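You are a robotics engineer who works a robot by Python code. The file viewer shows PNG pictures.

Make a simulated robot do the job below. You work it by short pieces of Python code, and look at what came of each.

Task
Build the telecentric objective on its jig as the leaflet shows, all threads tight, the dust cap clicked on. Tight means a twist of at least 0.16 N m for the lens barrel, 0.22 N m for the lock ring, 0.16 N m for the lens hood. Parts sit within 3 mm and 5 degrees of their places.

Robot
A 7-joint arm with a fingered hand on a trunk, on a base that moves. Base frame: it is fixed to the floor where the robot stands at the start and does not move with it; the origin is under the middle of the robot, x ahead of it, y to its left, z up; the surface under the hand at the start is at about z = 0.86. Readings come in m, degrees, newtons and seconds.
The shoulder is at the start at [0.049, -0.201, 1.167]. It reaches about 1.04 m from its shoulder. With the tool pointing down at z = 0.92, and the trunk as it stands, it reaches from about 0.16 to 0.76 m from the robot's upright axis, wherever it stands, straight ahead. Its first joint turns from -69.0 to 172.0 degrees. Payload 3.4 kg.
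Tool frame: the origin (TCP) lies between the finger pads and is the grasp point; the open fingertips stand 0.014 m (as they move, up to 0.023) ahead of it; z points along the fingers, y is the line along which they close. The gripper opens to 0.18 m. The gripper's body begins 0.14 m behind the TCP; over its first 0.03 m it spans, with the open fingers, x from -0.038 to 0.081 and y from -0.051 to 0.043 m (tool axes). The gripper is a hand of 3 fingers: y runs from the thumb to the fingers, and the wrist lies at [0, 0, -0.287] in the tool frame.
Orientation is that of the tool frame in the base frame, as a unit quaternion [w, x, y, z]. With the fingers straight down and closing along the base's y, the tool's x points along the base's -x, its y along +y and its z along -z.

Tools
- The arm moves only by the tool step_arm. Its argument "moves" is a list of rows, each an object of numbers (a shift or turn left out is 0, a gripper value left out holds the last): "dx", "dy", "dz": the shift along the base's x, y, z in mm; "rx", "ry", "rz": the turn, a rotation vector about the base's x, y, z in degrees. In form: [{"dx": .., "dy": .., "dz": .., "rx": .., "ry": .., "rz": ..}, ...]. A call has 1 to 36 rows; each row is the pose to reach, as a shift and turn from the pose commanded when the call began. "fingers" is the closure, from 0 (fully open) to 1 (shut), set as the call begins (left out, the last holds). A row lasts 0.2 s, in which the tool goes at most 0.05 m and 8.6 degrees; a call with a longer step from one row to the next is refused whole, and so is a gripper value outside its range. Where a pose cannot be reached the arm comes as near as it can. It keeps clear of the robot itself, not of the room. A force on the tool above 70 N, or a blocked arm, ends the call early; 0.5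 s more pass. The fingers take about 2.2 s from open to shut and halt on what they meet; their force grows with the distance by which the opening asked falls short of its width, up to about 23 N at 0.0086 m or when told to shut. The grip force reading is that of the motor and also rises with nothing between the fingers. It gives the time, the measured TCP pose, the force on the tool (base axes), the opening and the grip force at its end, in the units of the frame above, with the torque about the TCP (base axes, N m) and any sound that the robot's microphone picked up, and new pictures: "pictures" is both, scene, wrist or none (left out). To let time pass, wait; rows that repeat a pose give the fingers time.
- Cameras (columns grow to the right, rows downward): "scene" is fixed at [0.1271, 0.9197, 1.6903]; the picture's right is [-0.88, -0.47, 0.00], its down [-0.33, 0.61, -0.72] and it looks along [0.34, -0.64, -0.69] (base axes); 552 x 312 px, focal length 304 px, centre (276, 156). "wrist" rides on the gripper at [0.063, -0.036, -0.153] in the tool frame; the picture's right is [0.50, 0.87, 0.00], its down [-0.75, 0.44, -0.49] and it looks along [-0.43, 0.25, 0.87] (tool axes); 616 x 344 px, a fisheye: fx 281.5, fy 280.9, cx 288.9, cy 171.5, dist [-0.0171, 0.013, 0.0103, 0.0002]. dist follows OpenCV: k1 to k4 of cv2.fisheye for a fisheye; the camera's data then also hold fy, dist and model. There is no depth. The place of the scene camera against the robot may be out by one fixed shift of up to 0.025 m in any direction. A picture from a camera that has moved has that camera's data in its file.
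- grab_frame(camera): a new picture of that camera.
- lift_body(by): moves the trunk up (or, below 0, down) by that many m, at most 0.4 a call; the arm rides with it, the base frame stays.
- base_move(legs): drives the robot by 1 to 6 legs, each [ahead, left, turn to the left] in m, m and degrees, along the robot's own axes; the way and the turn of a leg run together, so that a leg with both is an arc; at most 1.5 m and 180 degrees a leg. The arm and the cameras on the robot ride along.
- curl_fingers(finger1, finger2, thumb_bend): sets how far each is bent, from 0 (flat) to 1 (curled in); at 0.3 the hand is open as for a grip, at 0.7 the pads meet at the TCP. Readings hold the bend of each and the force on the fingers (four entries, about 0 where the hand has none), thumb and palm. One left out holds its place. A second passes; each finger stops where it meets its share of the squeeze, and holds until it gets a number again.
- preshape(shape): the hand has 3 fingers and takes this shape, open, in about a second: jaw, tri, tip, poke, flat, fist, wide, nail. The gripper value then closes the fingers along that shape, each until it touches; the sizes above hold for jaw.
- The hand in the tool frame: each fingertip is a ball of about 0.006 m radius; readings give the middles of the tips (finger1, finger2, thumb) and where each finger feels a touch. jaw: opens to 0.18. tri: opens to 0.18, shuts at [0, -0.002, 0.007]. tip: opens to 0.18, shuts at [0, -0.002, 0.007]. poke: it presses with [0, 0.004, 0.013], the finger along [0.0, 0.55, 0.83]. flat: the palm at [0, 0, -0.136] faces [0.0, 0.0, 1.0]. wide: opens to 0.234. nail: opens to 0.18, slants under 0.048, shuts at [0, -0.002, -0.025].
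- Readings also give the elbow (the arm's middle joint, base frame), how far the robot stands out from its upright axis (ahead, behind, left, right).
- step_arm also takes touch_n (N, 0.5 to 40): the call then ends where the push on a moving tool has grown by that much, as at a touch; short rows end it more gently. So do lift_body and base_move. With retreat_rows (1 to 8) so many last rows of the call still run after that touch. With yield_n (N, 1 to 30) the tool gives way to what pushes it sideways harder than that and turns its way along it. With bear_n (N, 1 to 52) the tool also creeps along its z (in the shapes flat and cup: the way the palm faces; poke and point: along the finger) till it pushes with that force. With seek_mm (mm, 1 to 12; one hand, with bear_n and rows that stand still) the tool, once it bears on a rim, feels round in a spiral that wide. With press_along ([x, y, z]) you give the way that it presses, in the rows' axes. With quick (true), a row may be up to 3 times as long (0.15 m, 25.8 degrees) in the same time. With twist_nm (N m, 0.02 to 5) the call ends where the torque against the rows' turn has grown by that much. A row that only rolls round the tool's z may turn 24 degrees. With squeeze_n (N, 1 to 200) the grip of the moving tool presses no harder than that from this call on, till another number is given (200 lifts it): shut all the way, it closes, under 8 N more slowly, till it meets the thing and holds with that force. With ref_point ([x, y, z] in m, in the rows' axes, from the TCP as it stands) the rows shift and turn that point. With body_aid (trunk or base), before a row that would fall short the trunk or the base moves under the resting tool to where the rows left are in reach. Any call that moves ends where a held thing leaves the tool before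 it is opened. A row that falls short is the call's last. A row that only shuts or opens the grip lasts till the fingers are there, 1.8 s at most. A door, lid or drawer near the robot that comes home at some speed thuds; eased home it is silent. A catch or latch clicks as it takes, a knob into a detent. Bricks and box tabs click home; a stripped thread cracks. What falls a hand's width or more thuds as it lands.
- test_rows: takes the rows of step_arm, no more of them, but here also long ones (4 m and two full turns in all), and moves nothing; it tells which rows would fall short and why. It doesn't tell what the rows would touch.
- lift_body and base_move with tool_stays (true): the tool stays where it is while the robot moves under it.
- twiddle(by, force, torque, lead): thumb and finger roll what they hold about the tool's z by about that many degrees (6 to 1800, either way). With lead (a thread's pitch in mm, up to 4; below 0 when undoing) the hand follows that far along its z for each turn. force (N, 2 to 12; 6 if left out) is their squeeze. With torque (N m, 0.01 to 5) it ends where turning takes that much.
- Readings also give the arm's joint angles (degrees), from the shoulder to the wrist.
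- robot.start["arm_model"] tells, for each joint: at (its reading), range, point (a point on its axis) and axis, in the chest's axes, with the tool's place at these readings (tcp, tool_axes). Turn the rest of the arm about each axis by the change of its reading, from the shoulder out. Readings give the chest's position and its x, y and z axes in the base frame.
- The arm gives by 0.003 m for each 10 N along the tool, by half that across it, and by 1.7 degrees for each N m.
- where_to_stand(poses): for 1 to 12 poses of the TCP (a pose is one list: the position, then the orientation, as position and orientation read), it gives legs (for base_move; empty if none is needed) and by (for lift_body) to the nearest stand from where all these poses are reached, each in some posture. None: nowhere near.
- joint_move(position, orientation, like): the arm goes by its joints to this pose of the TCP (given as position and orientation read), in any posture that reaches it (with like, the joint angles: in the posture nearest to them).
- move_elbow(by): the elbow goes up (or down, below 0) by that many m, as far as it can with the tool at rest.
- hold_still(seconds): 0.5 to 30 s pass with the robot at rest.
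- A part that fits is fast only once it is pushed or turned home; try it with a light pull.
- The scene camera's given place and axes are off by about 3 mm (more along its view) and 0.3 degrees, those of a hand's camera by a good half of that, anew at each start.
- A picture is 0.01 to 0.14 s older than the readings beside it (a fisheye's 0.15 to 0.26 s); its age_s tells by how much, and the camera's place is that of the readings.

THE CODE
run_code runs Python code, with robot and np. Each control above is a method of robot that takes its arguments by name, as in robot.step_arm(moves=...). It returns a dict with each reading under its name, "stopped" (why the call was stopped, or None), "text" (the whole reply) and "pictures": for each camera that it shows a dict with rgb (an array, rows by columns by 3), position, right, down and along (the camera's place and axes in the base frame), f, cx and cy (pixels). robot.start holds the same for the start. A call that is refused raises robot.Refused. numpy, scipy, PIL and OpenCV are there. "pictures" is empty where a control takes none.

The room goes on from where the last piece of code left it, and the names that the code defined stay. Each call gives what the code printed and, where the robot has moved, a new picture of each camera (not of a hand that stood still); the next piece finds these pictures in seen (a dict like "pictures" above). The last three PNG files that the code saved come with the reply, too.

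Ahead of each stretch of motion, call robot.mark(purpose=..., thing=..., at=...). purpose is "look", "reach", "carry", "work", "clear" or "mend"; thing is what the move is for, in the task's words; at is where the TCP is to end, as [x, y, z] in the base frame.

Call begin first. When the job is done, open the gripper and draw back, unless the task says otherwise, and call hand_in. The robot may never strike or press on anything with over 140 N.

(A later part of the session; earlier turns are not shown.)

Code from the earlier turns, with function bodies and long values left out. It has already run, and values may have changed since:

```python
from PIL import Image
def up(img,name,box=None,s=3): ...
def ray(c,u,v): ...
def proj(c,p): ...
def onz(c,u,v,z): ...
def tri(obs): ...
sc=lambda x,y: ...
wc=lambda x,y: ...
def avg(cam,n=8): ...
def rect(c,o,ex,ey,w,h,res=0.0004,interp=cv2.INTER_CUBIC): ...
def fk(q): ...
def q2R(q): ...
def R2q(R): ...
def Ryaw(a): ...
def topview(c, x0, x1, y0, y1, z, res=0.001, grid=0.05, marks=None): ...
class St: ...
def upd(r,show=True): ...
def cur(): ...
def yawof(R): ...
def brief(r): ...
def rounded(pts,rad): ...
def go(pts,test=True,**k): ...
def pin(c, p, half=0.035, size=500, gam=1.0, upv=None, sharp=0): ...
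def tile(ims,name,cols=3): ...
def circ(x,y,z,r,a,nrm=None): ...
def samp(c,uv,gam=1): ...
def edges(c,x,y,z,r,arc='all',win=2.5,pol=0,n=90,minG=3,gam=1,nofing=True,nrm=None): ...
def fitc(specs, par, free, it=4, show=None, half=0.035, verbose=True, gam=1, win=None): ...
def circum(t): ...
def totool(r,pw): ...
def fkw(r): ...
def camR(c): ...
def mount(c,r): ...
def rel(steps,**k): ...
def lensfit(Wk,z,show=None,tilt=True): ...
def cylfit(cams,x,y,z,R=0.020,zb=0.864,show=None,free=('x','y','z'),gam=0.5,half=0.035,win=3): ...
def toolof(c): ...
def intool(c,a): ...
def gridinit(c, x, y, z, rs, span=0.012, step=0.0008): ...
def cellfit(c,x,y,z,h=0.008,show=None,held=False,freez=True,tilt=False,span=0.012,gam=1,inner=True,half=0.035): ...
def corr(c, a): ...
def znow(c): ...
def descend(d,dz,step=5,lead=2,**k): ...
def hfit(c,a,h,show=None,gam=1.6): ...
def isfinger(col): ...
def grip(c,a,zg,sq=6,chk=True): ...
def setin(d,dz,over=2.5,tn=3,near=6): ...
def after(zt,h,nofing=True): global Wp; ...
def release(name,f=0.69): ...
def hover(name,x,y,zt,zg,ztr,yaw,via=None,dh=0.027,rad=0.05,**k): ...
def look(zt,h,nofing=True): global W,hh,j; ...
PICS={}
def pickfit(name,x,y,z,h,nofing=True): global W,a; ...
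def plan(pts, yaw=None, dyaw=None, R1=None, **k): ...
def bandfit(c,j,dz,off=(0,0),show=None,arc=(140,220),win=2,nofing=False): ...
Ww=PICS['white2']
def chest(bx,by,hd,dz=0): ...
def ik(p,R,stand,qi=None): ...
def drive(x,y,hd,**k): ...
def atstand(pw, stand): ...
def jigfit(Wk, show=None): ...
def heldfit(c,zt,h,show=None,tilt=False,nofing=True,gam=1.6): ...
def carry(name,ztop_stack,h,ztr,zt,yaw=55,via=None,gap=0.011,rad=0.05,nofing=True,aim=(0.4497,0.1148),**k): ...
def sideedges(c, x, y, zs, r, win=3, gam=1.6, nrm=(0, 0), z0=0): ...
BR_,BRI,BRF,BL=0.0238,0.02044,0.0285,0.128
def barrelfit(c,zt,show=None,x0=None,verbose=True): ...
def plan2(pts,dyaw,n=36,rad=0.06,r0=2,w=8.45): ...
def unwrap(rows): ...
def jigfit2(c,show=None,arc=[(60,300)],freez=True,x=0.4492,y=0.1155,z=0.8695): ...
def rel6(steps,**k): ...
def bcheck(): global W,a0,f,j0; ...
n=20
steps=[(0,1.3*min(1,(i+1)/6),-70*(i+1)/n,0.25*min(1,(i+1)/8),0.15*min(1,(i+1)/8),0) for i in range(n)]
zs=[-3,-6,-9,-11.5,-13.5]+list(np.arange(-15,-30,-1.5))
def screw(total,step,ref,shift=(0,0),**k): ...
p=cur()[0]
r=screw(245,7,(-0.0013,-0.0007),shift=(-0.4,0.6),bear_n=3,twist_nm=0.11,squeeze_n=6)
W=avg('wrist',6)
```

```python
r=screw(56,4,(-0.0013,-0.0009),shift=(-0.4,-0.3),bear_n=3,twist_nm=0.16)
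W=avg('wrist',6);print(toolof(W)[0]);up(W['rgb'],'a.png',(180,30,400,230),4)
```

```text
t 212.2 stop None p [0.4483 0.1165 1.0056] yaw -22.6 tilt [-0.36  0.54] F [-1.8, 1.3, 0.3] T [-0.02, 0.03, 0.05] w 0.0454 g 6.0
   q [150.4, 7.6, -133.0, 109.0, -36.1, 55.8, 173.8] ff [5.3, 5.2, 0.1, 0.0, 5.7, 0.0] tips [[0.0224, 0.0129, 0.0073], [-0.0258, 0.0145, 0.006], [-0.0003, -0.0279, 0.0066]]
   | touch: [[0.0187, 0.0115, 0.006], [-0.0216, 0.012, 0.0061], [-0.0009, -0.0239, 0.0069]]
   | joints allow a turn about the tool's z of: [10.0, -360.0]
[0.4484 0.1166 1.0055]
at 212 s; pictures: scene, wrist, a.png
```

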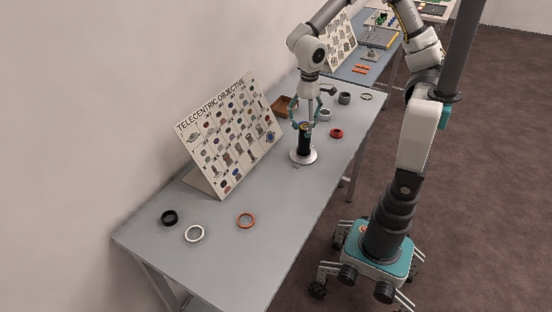

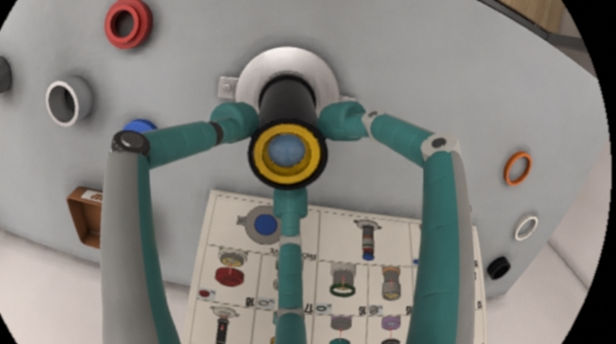

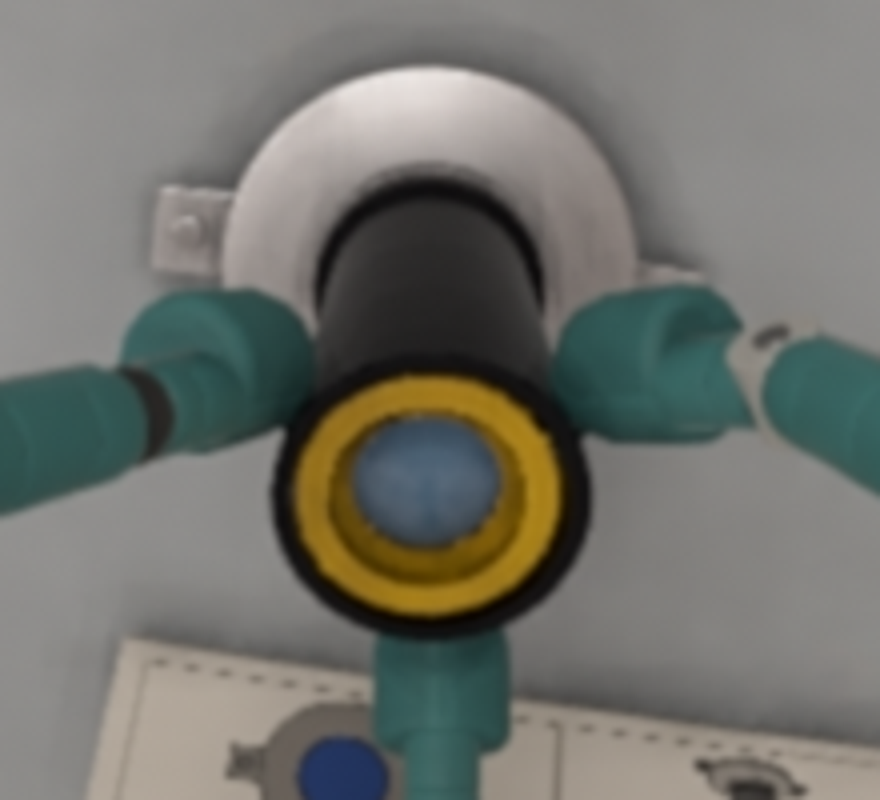

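```python
def rewind(total,f,shift=(0,0,0),step=22):
    p,R=cur();c=avg('wrist',1);zt=0.5*(R[:,2]+toolof(c)[1][:,2]);zt/=np.linalg.norm(zt)
    tl=np.degrees(np.cross(zt,[0,0,-1.]))
    r=upd(robot.step_arm(moves=[dict(rx=float(tl[0]*u),ry=float(tl[1]*u),dx=float(shift[0]*u),dy=float(shift[1]*u),dz=float(shift[2]*u)) for u in (0,0.5,1)],fingers=f),show=False)
    n=int(np.ceil(total/step))+1;w=np.ones(n);w[0]=w[-1]=0.5;ang=np.cumsum(w)/w.sum()*total
    return upd(robot.step_arm(moves=[dict(rz=float(a)) for a in ang]))
r=rewind(325,0.655)
W=avg('wrist',6);sh=[]
p=toolof(W)[0]
def topfit(c,z,R,show=None,free=('x','y'),x=None,y=None,ri=0.0151,arc=[(-90,-25),(30,90)]):
    p=toolof(c)[0];x,y=gridinit(c,p[0] if x is None else x,p[1] if y is None else y,z,[(R,0,-90,90),(ri,0,0,360)],0.006,0.0004)
    return fitc([dict(c=c,r='R',arc=arc,gam=1.6,minG=1),dict(c=c,r='ri',pol=1,gam=1.6,minG=0.3,win=1.5)],dict(x=x,y=y,z=z,R=R,ri=ri),list(free),it=6,show=show,gam=0.7)
yl=topfit(W,1.0087,0.02,sh,free=('x','y','z'),arc='all');print(intool(W,yl)*1000,p)
tile(sh,'a.png',1)
```

```text
t 217.9 stop None p [0.4501 0.117  1.0064] yaw -57.9 tilt [-0.15  0.21] F [-0.1, 0.0, 0.7] T [0.0, -0.02, 0.0] w 0.063 g 0.0
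   q [110.5, 17.9, -88.0, 104.7, -74.4, 92.6, -124.7] ff [0.1, 0.1, 0.0, 0.0, 0.0, 0.0] tips [[0.0315, 0.0174, 0.0072], [-0.0317, 0.019, 0.0071], [-0.0003, -0.0377, 0.0069]]
   | joints allow a turn about the tool's z of: [340.0, -50.0]
{'x': 0.45057, 'y': 0.11509, 'z': 1.00675, 'R': 0.02, 'ri': 0.0151} n [90, 90] med|res| px 0.11
[-1.3106  1.5735 -1.5974] [0.4485 0.1154 1.0052]
at 218 s; pictures: scene, wrist, a.png
```

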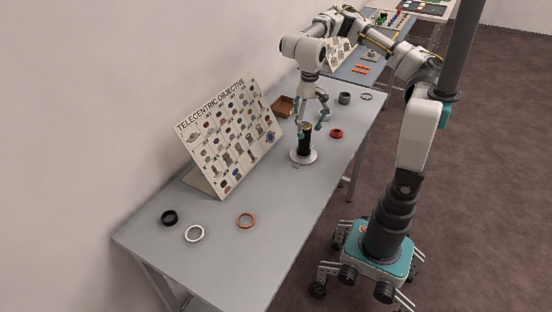

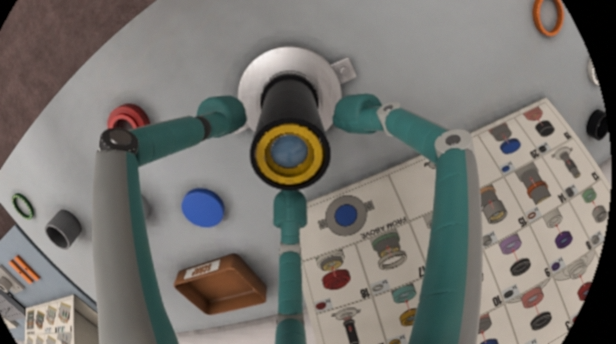

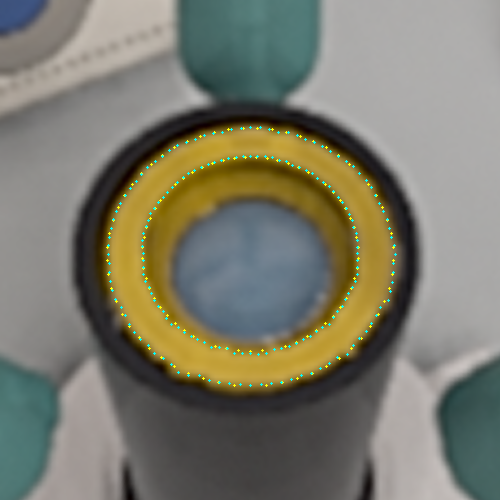

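```python
r=upd(robot.step_arm(moves=[{}],fingers=1.0,squeeze_n=6))
cc=circum(r['fingertips'])[0];print(cc)
ref=0.5*(cc+np.array([-0.0011,0.0003]))
r=screw(216,6,ref,bear_n=3,twist_nm=0.15)
W=avg('wrist',6);print(toolof(W)[0]);up(W['rgb'],'a.png',(180,30,400,230),4)
```

```text
t 219.3 stop None p [0.45   0.1168 1.0062] yaw -57.9 tilt [-0.1   0.06] F [-0.8, -1.0, 0.2] T [0.0, -0.02, 0.0] w 0.0446 g 6.3
   q [110.5, 17.9, -88.1, 104.7, -74.4, 92.6, -124.6] ff [4.6, 5.0, 0.0, 0.0, 5.6, 0.0] tips [[0.0235, 0.0139, 0.0073], [-0.0257, 0.0141, 0.0062], [0.0004, -0.0278, 0.0071]]
   | mean force: [-0.08, -0.1, 0.21]
   | touch: [[0.0201, 0.0119, 0.0066], [-0.0211, 0.0135, 0.0067], [0.0001, -0.0234, 0.0073]]
   | joints allow a turn about the tool's z of: [340.0, -50.0]
[-0.0012  0.0003]
t 227.2 stop None p [0.451  0.1161 1.0052] yaw 86.1 tilt [0.08 0.08] F [1.8, 1.1, 3.6] T [0.01, -0.02, 0.04] w 0.0442 g 5.7
   q [127.1, 17.2, -106.9, 105.8, -62.2, 76.6, 84.6] ff [5.3, 5.7, 0.0, 0.0, 6.0, 0.0] tips [[0.0235, 0.0139, 0.0073], [-0.0247, 0.0148, 0.0067], [0.0004, -0.0278, 0.0071]]
   | touch: [[0.0203, 0.0129, 0.0074], [-0.0209, 0.0127, 0.0069], [0.0002, -0.0227, 0.0067]]
   | joints allow a turn about the tool's z of: [120.0, -260.0]
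[0.4507 0.114  1.0037]
at 227 s; pictures: scene, wrist, a.png
```

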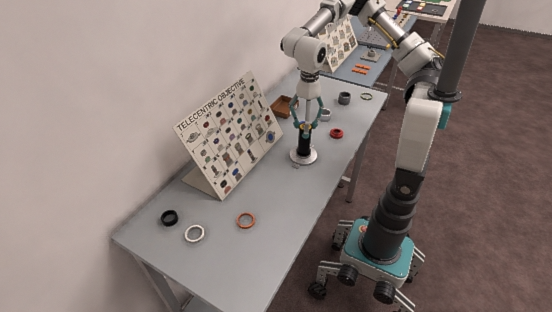

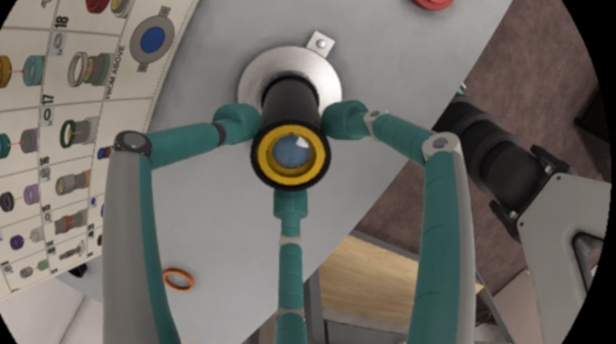

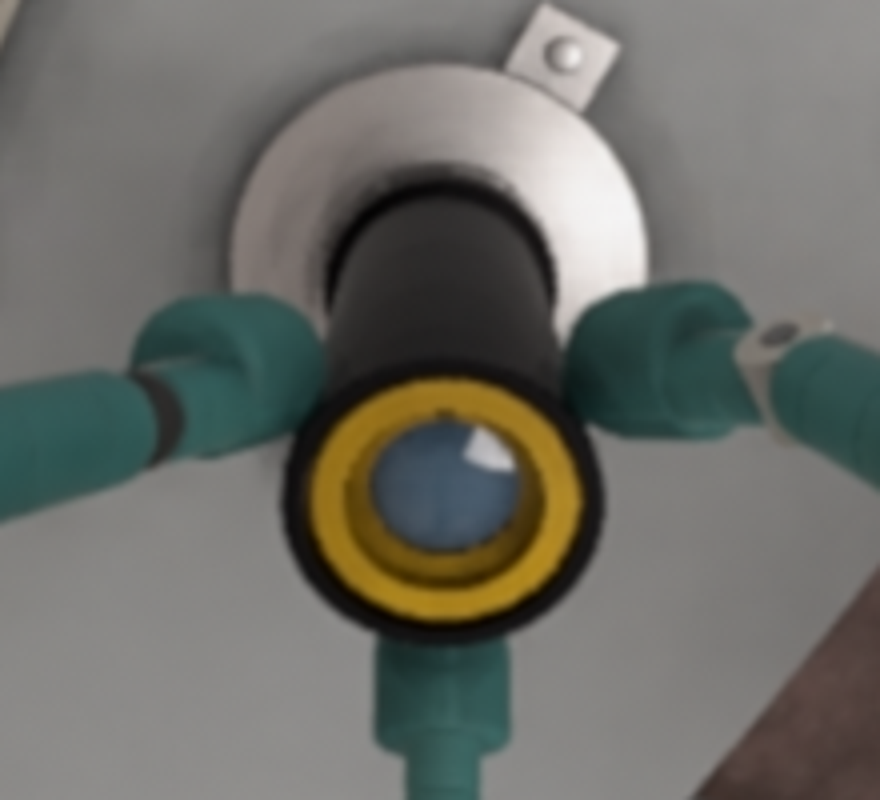

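```python
r=screw(108,6,ref,shift=(0.4,0.3),bear_n=3,twist_nm=0.15)
W=avg('wrist',8);print(toolof(W)[0]);sh=[]
def topgap(c,show=None):
    yl=topfit(c,1.0087,0.02,None,free=('x','y'),arc='all')
    b=fitc([dict(c=c,r='R',arc=[(-100,-25),(30,100)],gam=1.6,minG=1)],dict(x=yl['x'],y=yl['y'],z=1.009,R=BR_),['z'],it=6,show=show,gam=0.6)
    print('barrel top over yellow mm',(b['z']-1.0087)*1000)
topgap(W,sh);tile(sh,'a.png',1)
```

```text
t 231.5 stop None p [0.4485 0.1161 1.0025] yaw -22.0 tilt [0.04 0.22] F [-0.7, -2.9, 3.3] T [-0.01, 0.01, 0.07] w 0.0455 g 6.3
   q [150.2, 7.3, -133.0, 109.3, -36.9, 55.2, 174.0] ff [5.1, 5.5, 0.1, 0.1, 6.0, 0.1] tips [[0.0226, 0.014, 0.0056], [-0.0266, 0.0139, 0.0073], [0.0004, -0.0278, 0.0071]]
   | touch: [[0.0189, 0.0129, 0.0059], [-0.0221, 0.0133, 0.0064], [-0.0004, -0.0224, 0.0059]]
   | joints allow a turn about the tool's z of: [10.0, -360.0]
[0.4494 0.1147 1.0027]
{'x': 0.45036, 'y': 0.11526, 'z': 1.0087, 'R': 0.02, 'ri': 0.0151} n [90, 90] med|res| px 0.30
{'x': 0.45036, 'y': 0.11526, 'z': 1.00877, 'R': 0.0238} n [19] med|res| px 0.37
barrel top over yellow mm 0.07277151151408034
at 231 s; pictures: scene, wrist, a.png
```

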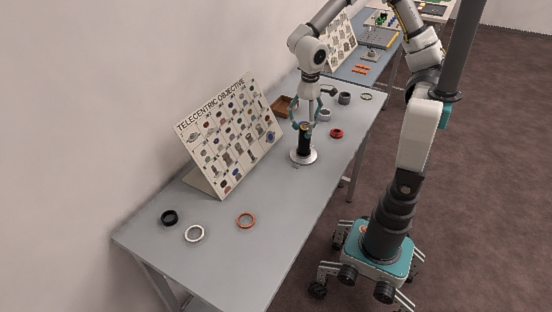

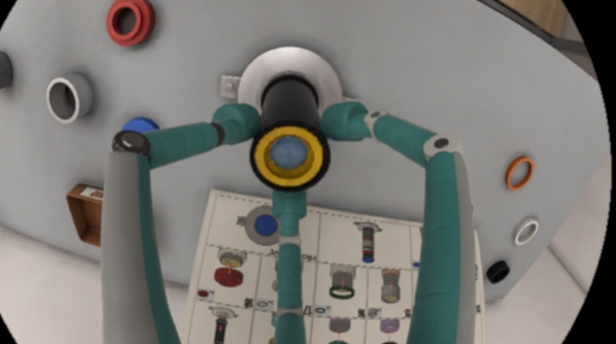

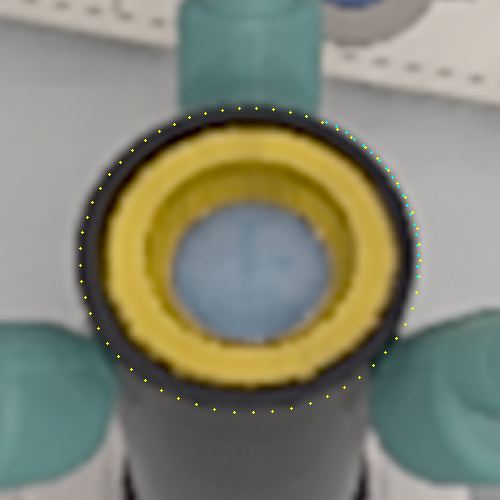

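```python
r=rewind(220,0.655,shift=(0,-0.5,0.5))
W=avg('wrist',4);yl=topfit(W,1.0087,0.02,None,free=('x','y'),arc='all');t=intool(W,yl)[:2]-np.array([0.0003,0.00105]);print(t)
r=upd(robot.step_arm(moves=[{}],fingers=1.0,squeeze_n=6))
cc=circum(r['fingertips'])[0];print(cc);ref=0.5*(cc+t)
r=screw(162,4.5,ref,bear_n=2.5,twist_nm=0.17)
W=avg('wrist',8);print(toolof(W)[0]);sh=[];topgap(W,sh);tile(sh,'a.png',1)
```

```text
t 236.2 stop None p [0.45   0.1157 1.0031] yaw -161.5 tilt [-0.26  0.19] F [0.1, 0.7, 0.2] T [0.03, -0.02, 0.01] w 0.0623 g 0.1
   q [119.2, 18.1, -98.1, 105.1, -68.0, 84.0, -24.2] ff [0.0, 0.0, 0.1, 0.0, 0.0, 0.0] tips [[0.0324, 0.0182, 0.0068], [-0.0321, 0.0172, 0.0066], [-0.0001, -0.0375, 0.0068]]
   | joints allow a turn about the tool's z of: [230.0, -150.0]
{'x': 0.45047, 'y': 0.11474, 'z': 1.0087, 'R': 0.02, 'ri': 0.0151} n [90, 90] med|res| px 0.49
[ 0.0018 -0.0003]
t 237.4 stop None p [0.4499 0.1156 1.003 ] yaw -161.6 tilt [-0.36  0.06] F [0.2, -1.0, 0.1] T [-0.02, 0.0, -0.03] w 0.0455 g 6.2
   q [119.2, 18.0, -98.1, 105.1, -68.0, 84.0, -24.1] ff [3.6, 3.3, 0.1, 0.0, 3.5, 0.1] tips [[0.0252, 0.0148, 0.0072], [-0.0236, 0.014, 0.007], [-0.0009, -0.0272, 0.0066]]
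   | mean force: [-0.2, 0.26, 0.02]
   | touch: [[0.0213, 0.0125, 0.0069], [-0.0204, 0.0117, 0.0066], [0.0005, -0.0239, 0.0065]]
   | joints allow a turn about the tool's z of: [230.0, -150.0]
[0.001  0.0007]
t 245.3 stop None p [0.4511 0.1162 1.0013] yaw 36.1 tilt [ 0.14 -0.07] F [-1.1, 0.0, 1.5] T [-0.03, 0.0, 0.06] w 0.0455 g 6.0
   q [136.6, 13.9, -117.8, 106.3, -53.5, 67.7, 128.7] ff [6.2, 4.9, 0.0, 0.0, 4.9, 0.0] tips [[0.0252, 0.0148, 0.0072], [-0.0225, 0.0136, 0.0069], [-0.0009, -0.0272, 0.0066]]
   | touch: [[0.0221, 0.012, 0.0069], [-0.0186, 0.0106, 0.0071], [0.0013, -0.0227, 0.0067]]
   | joints allow a turn about the tool's z of: [70.0, -310.0]
[0.4504 0.1167 1.002 ]
{'x': 0.44792, 'y': 0.11581, 'z': 1.0087, 'R': 0.02, 'ri': 0.0151} n [90, 90] med|res| px 0.25
{'x': 0.44792, 'y': 0.11581, 'z': 1.01031, 'R': 0.0238} n [37] med|res| px 0.21
barrel top over yellow mm 1.613073081214056
at 245 s; pictures: scene, wrist, a.png
```

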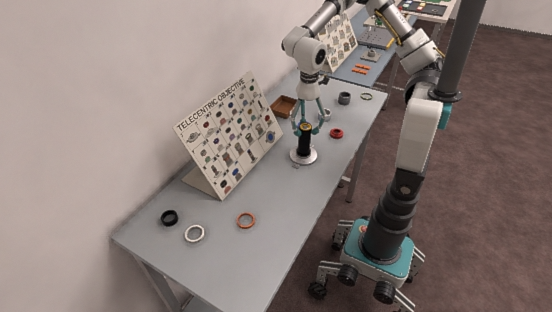

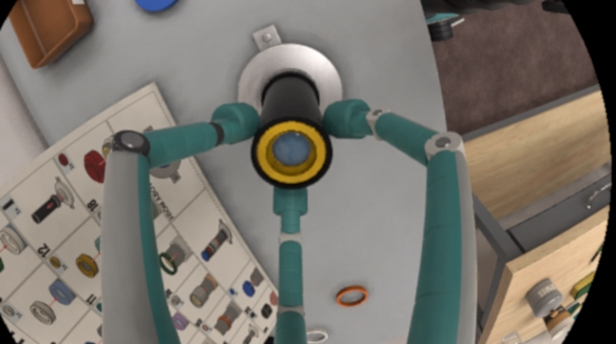

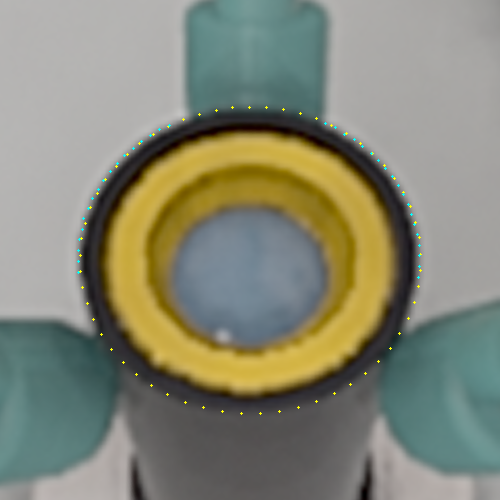

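```python
def btop(c,show=None):
    j=jigfit2(c,show,arc=[(105,255)],freez=True)
    b=fitc([dict(c=c,r='R',arc=[(-100,-25),(30,100)],gam=1.6,minG=1)],dict(x=j['x'],y=j['y'],z=1.009,R=BR_),['x','y','z'],it=6,show=show,gam=0.6,win=4)
    b2=fitc([dict(c=c,r='R',arc=[(-100,-25),(30,100)],gam=1.6,minG=1)],dict(x=j['x'],y=j['y'],z=b['z'],R=BR_),['z'],it=6,verbose=False)
    print('barrel top over plate: by scale %.1f, by axis %.1f'%((b['z']-j['z'])*1000,(b2['z']-j['z'])*1000),'in tool',intool(c,b)*1000)
btop(W);PICS['b787']=W
r=rel([(0,0,1),(0,0,2),(0,0,3),(0,0,3.5),(0,0,3.5),(0,0,3.5),(0,0,3.5)],touch_n=8)
W=avg('wrist',8);sh=[];btop(W,sh);topgap(W,sh);tile(sh,'a.png',3)
```

```text
{'x': 0.44853, 'y': 0.11565, 'z': 0.8693, 'R': 0.055} n [38] med|res| px 0.01
{'x': 0.44761, 'y': 0.11564, 'z': 1.01074, 'R': 0.0238} n [37] med|res| px 0.09
barrel top over plate: by scale 141.4, by axis 142.2 in tool [ 2.8429  0.7429 -8.7446]
t 247.1 stop None p [0.451  0.1147 1.0025] yaw 36.5 tilt [ 0.04 -0.11] F [-2.7, 0.8, -3.3] T [0.0, -0.02, 0.05] w 0.0451 g 5.8
   q [136.6, 14.1, -117.7, 106.4, -53.4, 67.9, 128.5] ff [5.7, 4.3, 0.0, 0.0, 4.0, 0.0] tips [[0.0252, 0.0148, 0.0072], [-0.0225, 0.0136, 0.0069], [-0.0009, -0.0272, 0.0066]]
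   | mean force: [-2.43, 0.85, -3.75]
   | touch: [[0.022, 0.0116, 0.0073], [-0.0189, 0.0119, 0.0069], [0.0015, -0.0231, 0.0072]]
   | joints allow a turn about the tool's z of: [70.0, -310.0]
{'x': 0.44839, 'y': 0.11545, 'z': 0.86941, 'R': 0.055} n [38] med|res| px 0.08
{'x': 0.44734, 'y': 0.11479, 'z': 1.01156, 'R': 0.0238} n [37] med|res| px 0.09
barrel top over plate: by scale 142.1, by axis 141.1 in tool [ 3.0188  0.7388 -7.7717]
{'x': 0.4478, 'y': 0.11534, 'z': 1.0087, 'R': 0.02, 'ri': 0.0151} n [90, 90] med|res| px 0.20
{'x': 0.4478, 'y': 0.11534, 'z': 1.01061, 'R': 0.0238} n [37] med|res| px 0.21
barrel top over yellow mm 1.9140135876187792
at 247 s; pictures: scene, wrist, a.png
```

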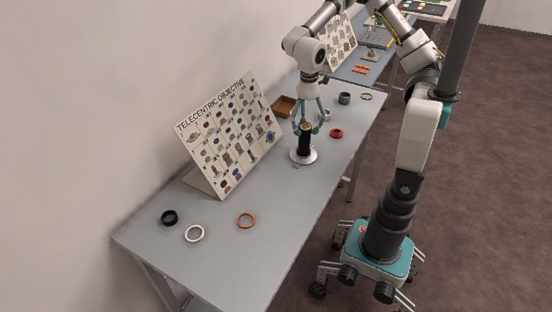

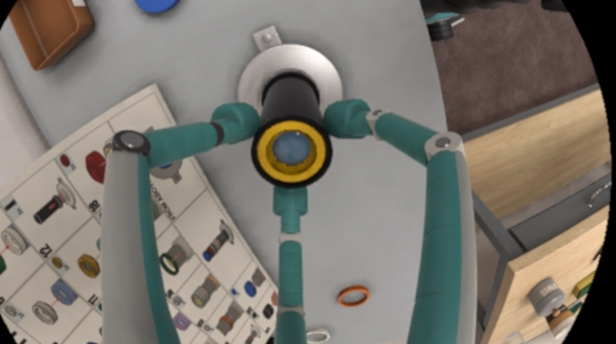

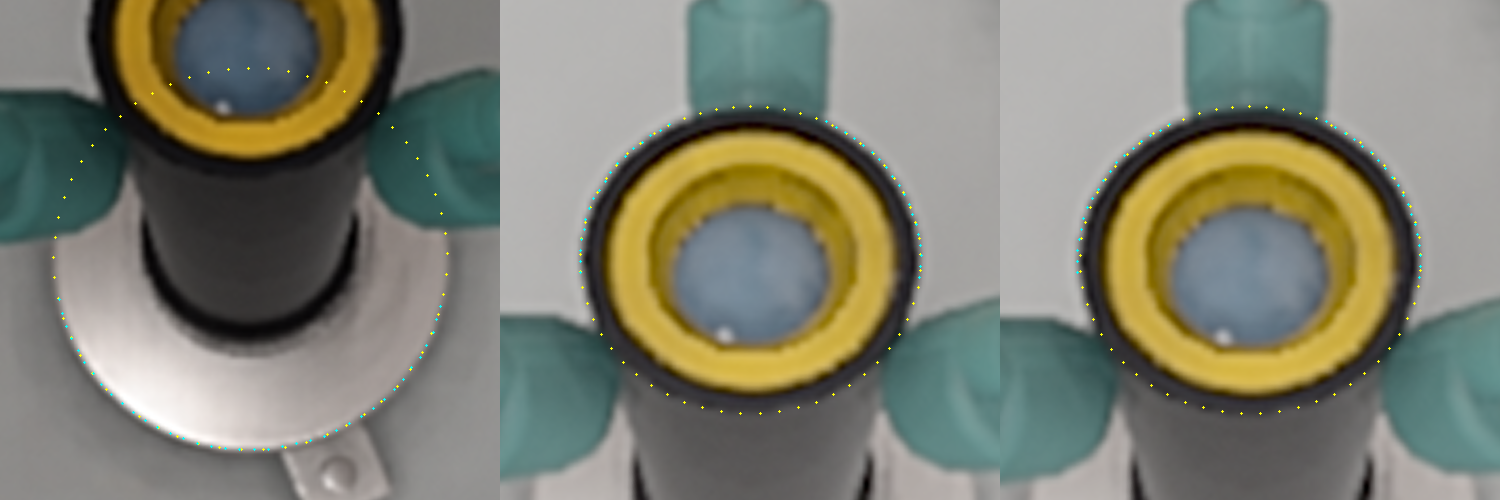

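```python
r=screw(56,4.5,(0.0018,0.0002),shift=(-0.8,0.3),bear_n=2.5,twist_nm=0.14)
W=avg('wrist',8);sh=[];btop(W,sh);yl=topfit(W,1.0087,0.02,sh,free=('x','y','z'),arc='all');print(intool(W,yl)*1000);tile(sh,'a.png',3)
```

```text
t 250.3 stop None p [0.4509 0.1157 1.0017] yaw -19.6 tilt [ 0.19 -0.26] F [0.5, 2.1, 1.8] T [0.02, -0.04, 0.02] w 0.0452 g 5.5
   q [148.0, 8.5, -130.9, 108.5, -40.0, 57.4, 173.9] ff [6.1, 4.9, 0.0, 0.1, 4.7, 0.1] tips [[0.0252, 0.0148, 0.0072], [-0.0225, 0.0136, 0.0069], [-0.0009, -0.0272, 0.0066]]
   | touch: [[0.0218, 0.0121, 0.0066], [-0.0191, 0.0121, 0.0075], [0.0012, -0.0229, 0.0063]]
   | joints allow a turn about the tool's z of: [20.0, -360.0]
{'x': 0.45036, 'y': 0.11446, 'z': 0.8687, 'R': 0.055} n [38] med|res| px 0.10
{'x': 0.44914, 'y': 0.1154, 'z': 1.01016, 'R': 0.0238} n [37] med|res| px 0.10
barrel top over plate: by scale 141.5, by axis 141.4 in tool [ 2.6748  0.7617 -8.7966]
{'x': 0.45055, 'y': 0.11507, 'z': 1.00717, 'R': 0.02, 'ri': 0.0151} n [90, 90] med|res| px 0.20
[ 1.2551  0.9341 -5.8009]
at 250 s; pictures: scene, wrist, a.png
```

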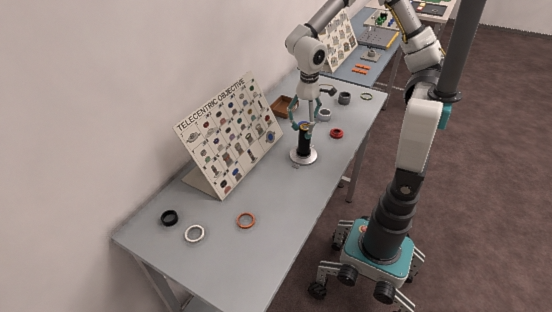

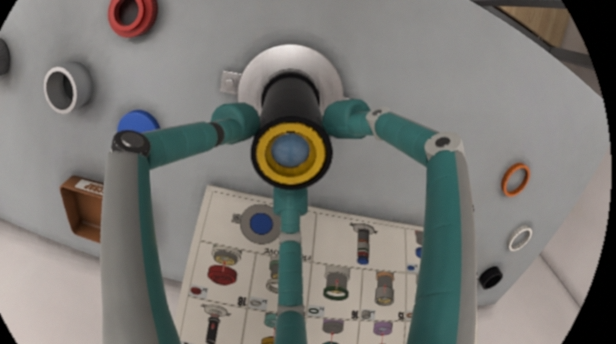

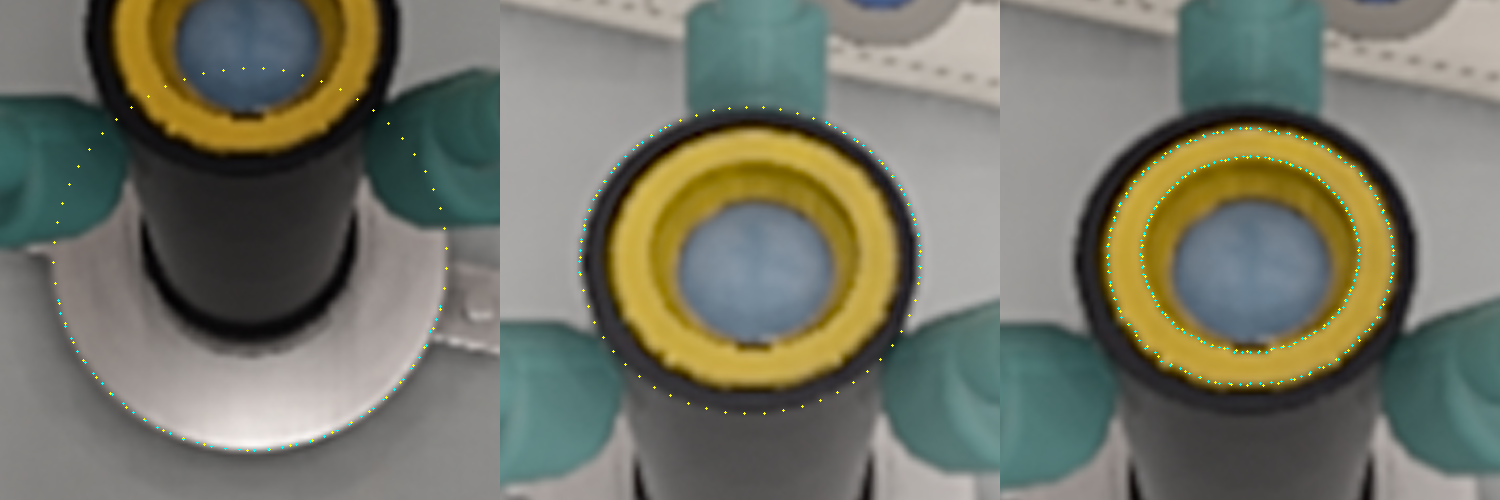

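```python
def stroke(back,total,step,f,sq,bear,tw,zfit,shift=(0,0,0)):
    global W
    r=rewind(back,f,shift=shift)
    r=upd(robot.step_arm(moves=[{}],fingers=1.0,squeeze_n=sq),show=False)
    W=avg('wrist',4);t=intool(W,zfit(W))[:2]-np.array([0.0003,0.00105]);cc=circum(r['fingertips'])[0];print('centre',t,cc);ref=0.5*(cc+t)
    return screw(total,step,ref,bear_n=bear,twist_nm=tw),ref
def bfit(c): 
    p=toolof(c)[0];x,y=gridinit(c,p[0],p[1],1.010,[(BR_,0,-100,-25),(BR_,0,30,100)],0.005,0.0004)
    return fitc([dict(c=c,r='R',arc=[(-100,-25),(30,100)],gam=1.6,minG=1)],dict(x=x,y=y,z=1.010,R=BR_),['x','y'],it=6,verbose=False)
r,ref=stroke(315,300,8.4,0.655,6,2.5,0.15,bfit,shift=(-1,0,1.5))
W=avg('wrist',8);sh=[];btop(W,sh);yl=topfit(W,1.0087,0.02,sh,free=('x','y','z'),arc='all');print(intool(W,yl)*1000);tile(sh,'a.png',3)
```

```text
t 255.9 stop None p [0.4516 0.1142 1.002 ] yaw -64.8 tilt [-0.23  0.28] F [0.7, 0.4, 0.0] T [-0.01, 0.0, -0.02] w 0.0631 g 0.1
   q [110.5, 18.3, -88.0, 104.9, -74.6, 92.6, -118.1] ff [0.0, 0.0, 0.0, 0.1, 0.0, 0.0] tips [[0.0331, 0.0193, 0.0075], [-0.0324, 0.0189, 0.0076], [0.0005, -0.0367, 0.0069]]
   | joints allow a turn about the tool's z of: [330.0, -50.0]
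centre [ 0.0033 -0.0007] [ 0.0021 -0.001 ]
t 263.8 stop stopped in row 30: the torque grew by the amount asked; the commanded pose is now the measured one p [0.4511 0.12   0.9998] yaw 63.5 tilt [-0.1  -0.06] F [3.2, -2.3, 0.3] T [0.01, -0.02, 0.04] w 0.0447 g 6.7
   q [128.8, 15.8, -108.6, 105.4, -60.7, 75.2, 106.8] ff [4.2, 4.1, 0.0, 0.0, 5.7, 0.0] tips [[0.0257, 0.0153, 0.008], [-0.0238, 0.0086, 0.0065], [-0.0005, -0.0293, 0.0071]]
   | touch: [[0.0216, 0.0129, 0.0086], [-0.0199, 0.0066, 0.0074], [0.0016, -0.0247, 0.0064]]
   | joints allow a turn about the tool's z of: [100.0, -280.0]
   | stopped in row 30: the torque grew by the amount asked; the commanded pose is now the measured one
{'x': 0.44792, 'y': 0.11493, 'z': 0.87058, 'R': 0.055} n [38] med|res| px 0.10
{'x': 0.44782, 'y': 0.11427, 'z': 1.01059, 'R': 0.0238} n [36] med|res| px 0.09
barrel top over plate: by scale 140.0, by axis 139.1 in tool [ 5.3283 -0.5972 -8.9483]
{'x': 0.44778, 'y': 0.11475, 'z': 1.00852, 'R': 0.02, 'ri': 0.0151} n [90, 90] med|res| px 0.20
[ 4.9159 -0.3495 -6.8729]
at 264 s; pictures: scene, wrist, a.png
```

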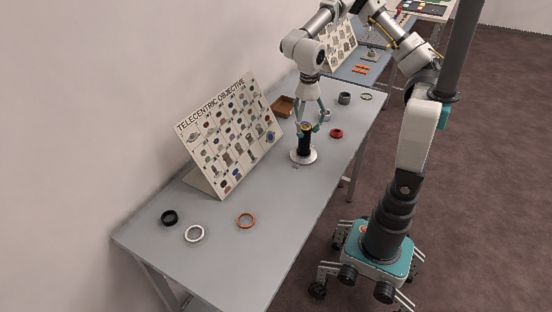

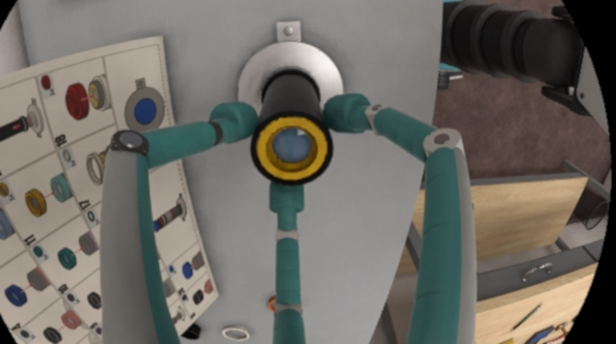

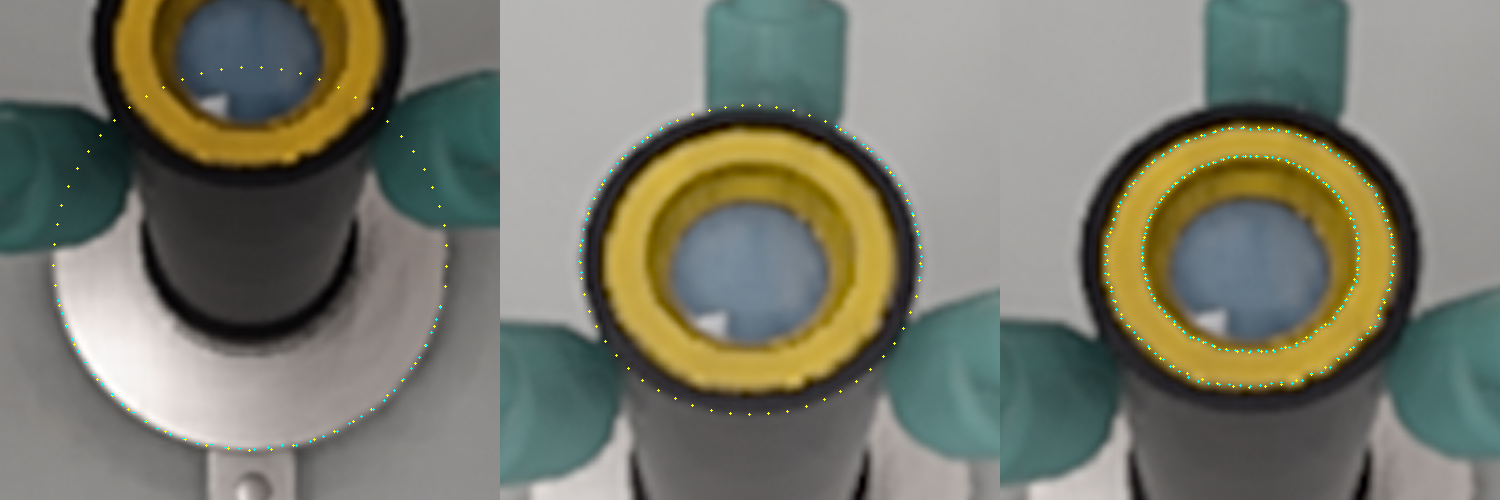

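```python
o=cur()[1]@np.array([0.0040,-0.0012,0])*1000;print(o)
r=rel([(0,0,0),(0,0,0),(o[0]*.5,o[1]*.5,0.7),(o[0],o[1],1.5),(o[0],o[1],1.5)],fingers=0.67)
r=upd(robot.step_arm(moves=[{},{}],fingers=1.0,squeeze_n=14))
W=avg('wrist',4);t=intool(W,bfit(W))[:2]-np.array([0.0003,0.00105]);cc=circum(r['fingertips'])[0];print('centre',t,cc);ref=0.5*(cc+t)
r=screw(45,1.8,ref,twist_nm=0.23)
print(r['text'][-200:])
```

```text
[-0.7108 -4.1152  0.0055]
t 265.9 stop None p [0.4489 0.1166 1.0013] yaw 64.4 tilt [-0.04 -0.16] F [0.3, 0.7, 0.2] T [-0.01, 0.0, -0.01] w 0.0597 g 0.0
   q [128.8, 16.5, -108.4, 105.8, -60.8, 75.4, 105.8] ff [0.0, 0.1, 0.0, 0.1, 0.1, 0.1] tips [[0.0312, 0.0183, 0.008], [-0.0306, 0.0181, 0.0067], [0.0003, -0.0363, 0.0066]]
   | joints allow a turn about the tool's z of: [100.0, -280.0]
t 267.3 stop None p [0.4501 0.1159 1.0017] yaw 64.4 tilt [-0.04 -0.16] F [1.4, -0.1, 0.3] T [0.0, 0.01, -0.02] w 0.0442 g 13.6
   q [128.8, 16.5, -108.4, 105.9, -60.8, 75.4, 105.8] ff [12.2, 11.8, 0.1, 0.0, 13.6, 0.0] tips [[0.0238, 0.0147, 0.0067], [-0.0234, 0.0143, 0.0069], [0.0006, -0.0284, 0.0069]]
   | mean force: [0.49, -0.08, 0.14]
   | touch: [[0.0199, 0.0123, 0.0067], [-0.02, 0.0125, 0.0069], [0.0002, -0.0241, 0.0071]]
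   | joints allow a turn about the tool's z of: [100.0, -280.0]
centre [ 0.002  -0.0017] [ 0.0003 -0.0005]
t 269.1 stop stopped in row 6: the torque grew by the amount asked; the commanded pose is now the measured one p [0.4498 0.1158 1.0017] yaw 56.3 tilt [-0.16  0.05] F [-0.1, 1.3, 0.0] T [0.05, -0.03, 0.27] w 0.0442 g 13.4
   q [129.6, 16.5, -109.4, 106.1, -60.0, 74.4, 113.3] ff [11.9, 14.4, 0.0, 0.0, 13.0, 0.0] tips [[0.0229, 0.0121, 0.0067], [-0.0227, 0.0153, 0.0065], [0.0006, -0.0284, 0.0069]]
   | touch: [[0.0202, 0.0096, 0.0066], [-0.0203, 0.0127, 0.0064], [0.0003, -0.0239, 0.0069]]
   | joints allow a turn about the tool's z of: [90.0, -290.0]
   | stopped in row 6: the torque grew by the amount asked; the commanded pose is now the measured one
489, 1.168]
chest axes: [[0.9951, -0.0001, -0.0992], [0.0003, 1.0, 0.0021], [0.0992, -0.0021, 0.9951]]
stopped in row 6: the torque grew by the amount asked; the commanded pose is now the measured one
at 269 s; pictures: scene, wrist
```

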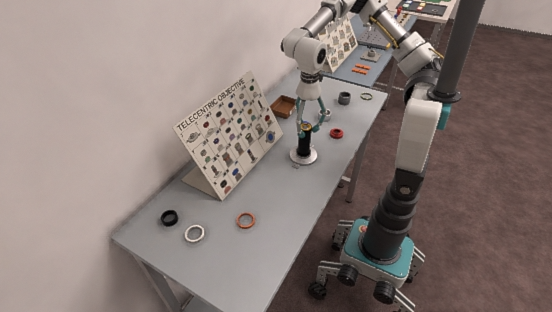

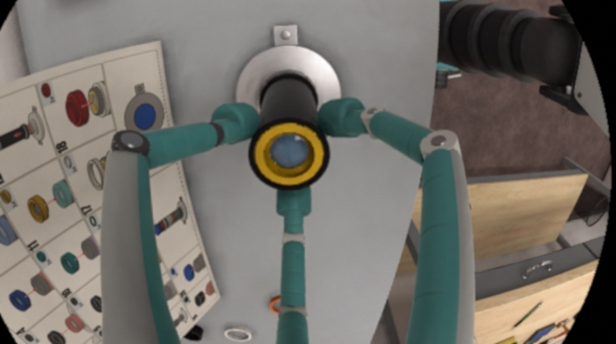

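```python
Wg_=PICS['green'];Wb=PICS['barrel']
gs,e=tri([(Wg_,356,266),(Ww,97,33),(Wb,519,29)]);print(gs,e)
release('lens barrel',0.58)
gx,gy,gz=[float(v) for v in gs]
r=hover('grey sleeve',gx,gy,0.912,0.905,1.06,55,dh=0.028,test=True)
W=avg('wrist',8);PICS['grey']=W
im,vc=pin(W,(gx,gy,0.895),0.05,size=800,gam=0.7,sharp=1);Image.fromarray(im).save('a.png')
```

```text
[ 0.433  -0.3263  0.8998] [0.002, 0.0018, 0.0006]
test(24 rows): every row is in reach
fingertips at the last pose, as now bent (base frame): [[0.393, -0.345, 0.932], [0.436, -0.283, 0.932], [0.469, -0.352, 0.932]]
t 275.4 stop None p [ 0.4325 -0.327   0.9369] yaw 55.1 tilt [-0.05 -0.15] F [0.3, 0.0, -0.5] T [0.02, 0.01, 0.03] w 0.0749 g 0.1
   q [132.3, 87.5, -117.7, 119.2, -84.8, 97.3, 66.5] ff [0.0, 0.0, 0.0, 0.0, 0.1, 0.0] tips [[0.0375, 0.0222, 0.0065], [-0.0379, 0.0218, 0.0075], [0.0003, -0.0444, 0.0068]]
   | mean force: [-0.37, -0.01, 0.16]
   | joints allow a turn about the tool's z of: [100.0, -230.0]
at 275 s; pictures: scene, wrist, a.png
```

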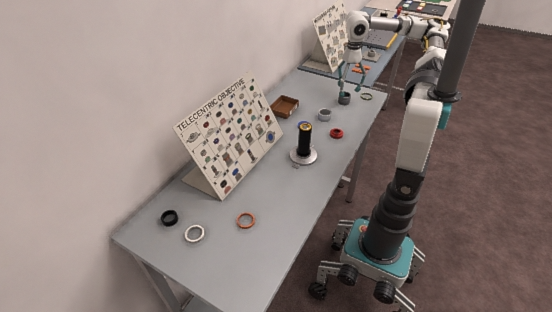

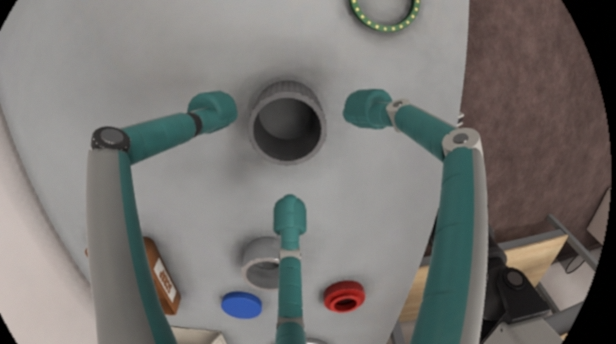

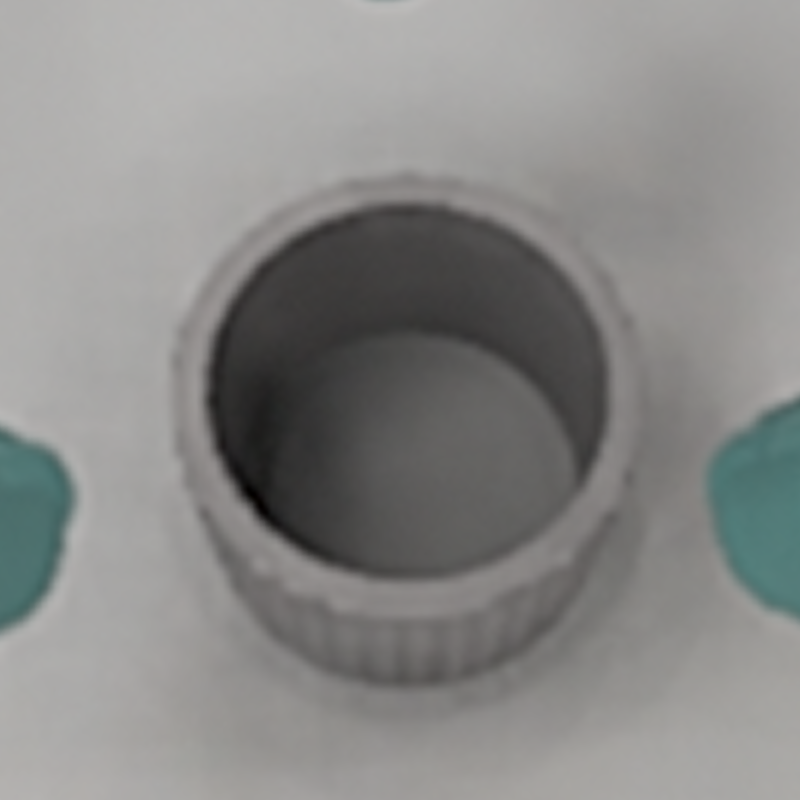

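```python
sh=[]
x,y=gridinit(W,gx,gy,0.902,[(0.0245,0,0,360)],0.008,0.0005)
sp=[dict(c=W,r='ri',pol=1,gam=1.6,minG=1),dict(c=W,r='ri',z='zb',pol=-1,arc=[(-40,50)],gam=1.6,minG=0.5),dict(c=W,r='R',z='zb',pol=1,arc=[(140,220)],gam=1.6,minG=0.5)]
g=fitc(sp,dict(x=x,y=y,z=0.902,ri=0.0245,R=0.0285,zb=0.8604),['x','y','z','ri','R'],it=8,show=sh,half=0.05,gam=0.7)
g2=fitc([dict(c=c,r='ri',pol=1,gam=1.6,minG=1,win=4) for c in (W,Wg_,Wb)],dict(x=g['x'],y=g['y'],z=g['z'],ri=g['ri']),['x','y','z','ri'],it=8,show=sh,half=0.05,gam=0.7)
print(intool(W,g)*1000,toolof(W)[0]);tile(sh,'a.png',4)
```

```text
{'x': 0.43377, 'y': -0.32744, 'z': 0.90351, 'ri': 0.02441, 'R': 0.02871, 'zb': 0.8604} n [90, 19, 21] med|res| px 0.10
{'x': 0.43366, 'y': -0.32801, 'z': 0.90524, 'ri': 0.02421} n [90, 75, 83] med|res| px 0.31
[ 0.225  -1.0991 33.7985] [ 0.433  -0.3265  0.9373]
at 275 s; pictures: a.png
```

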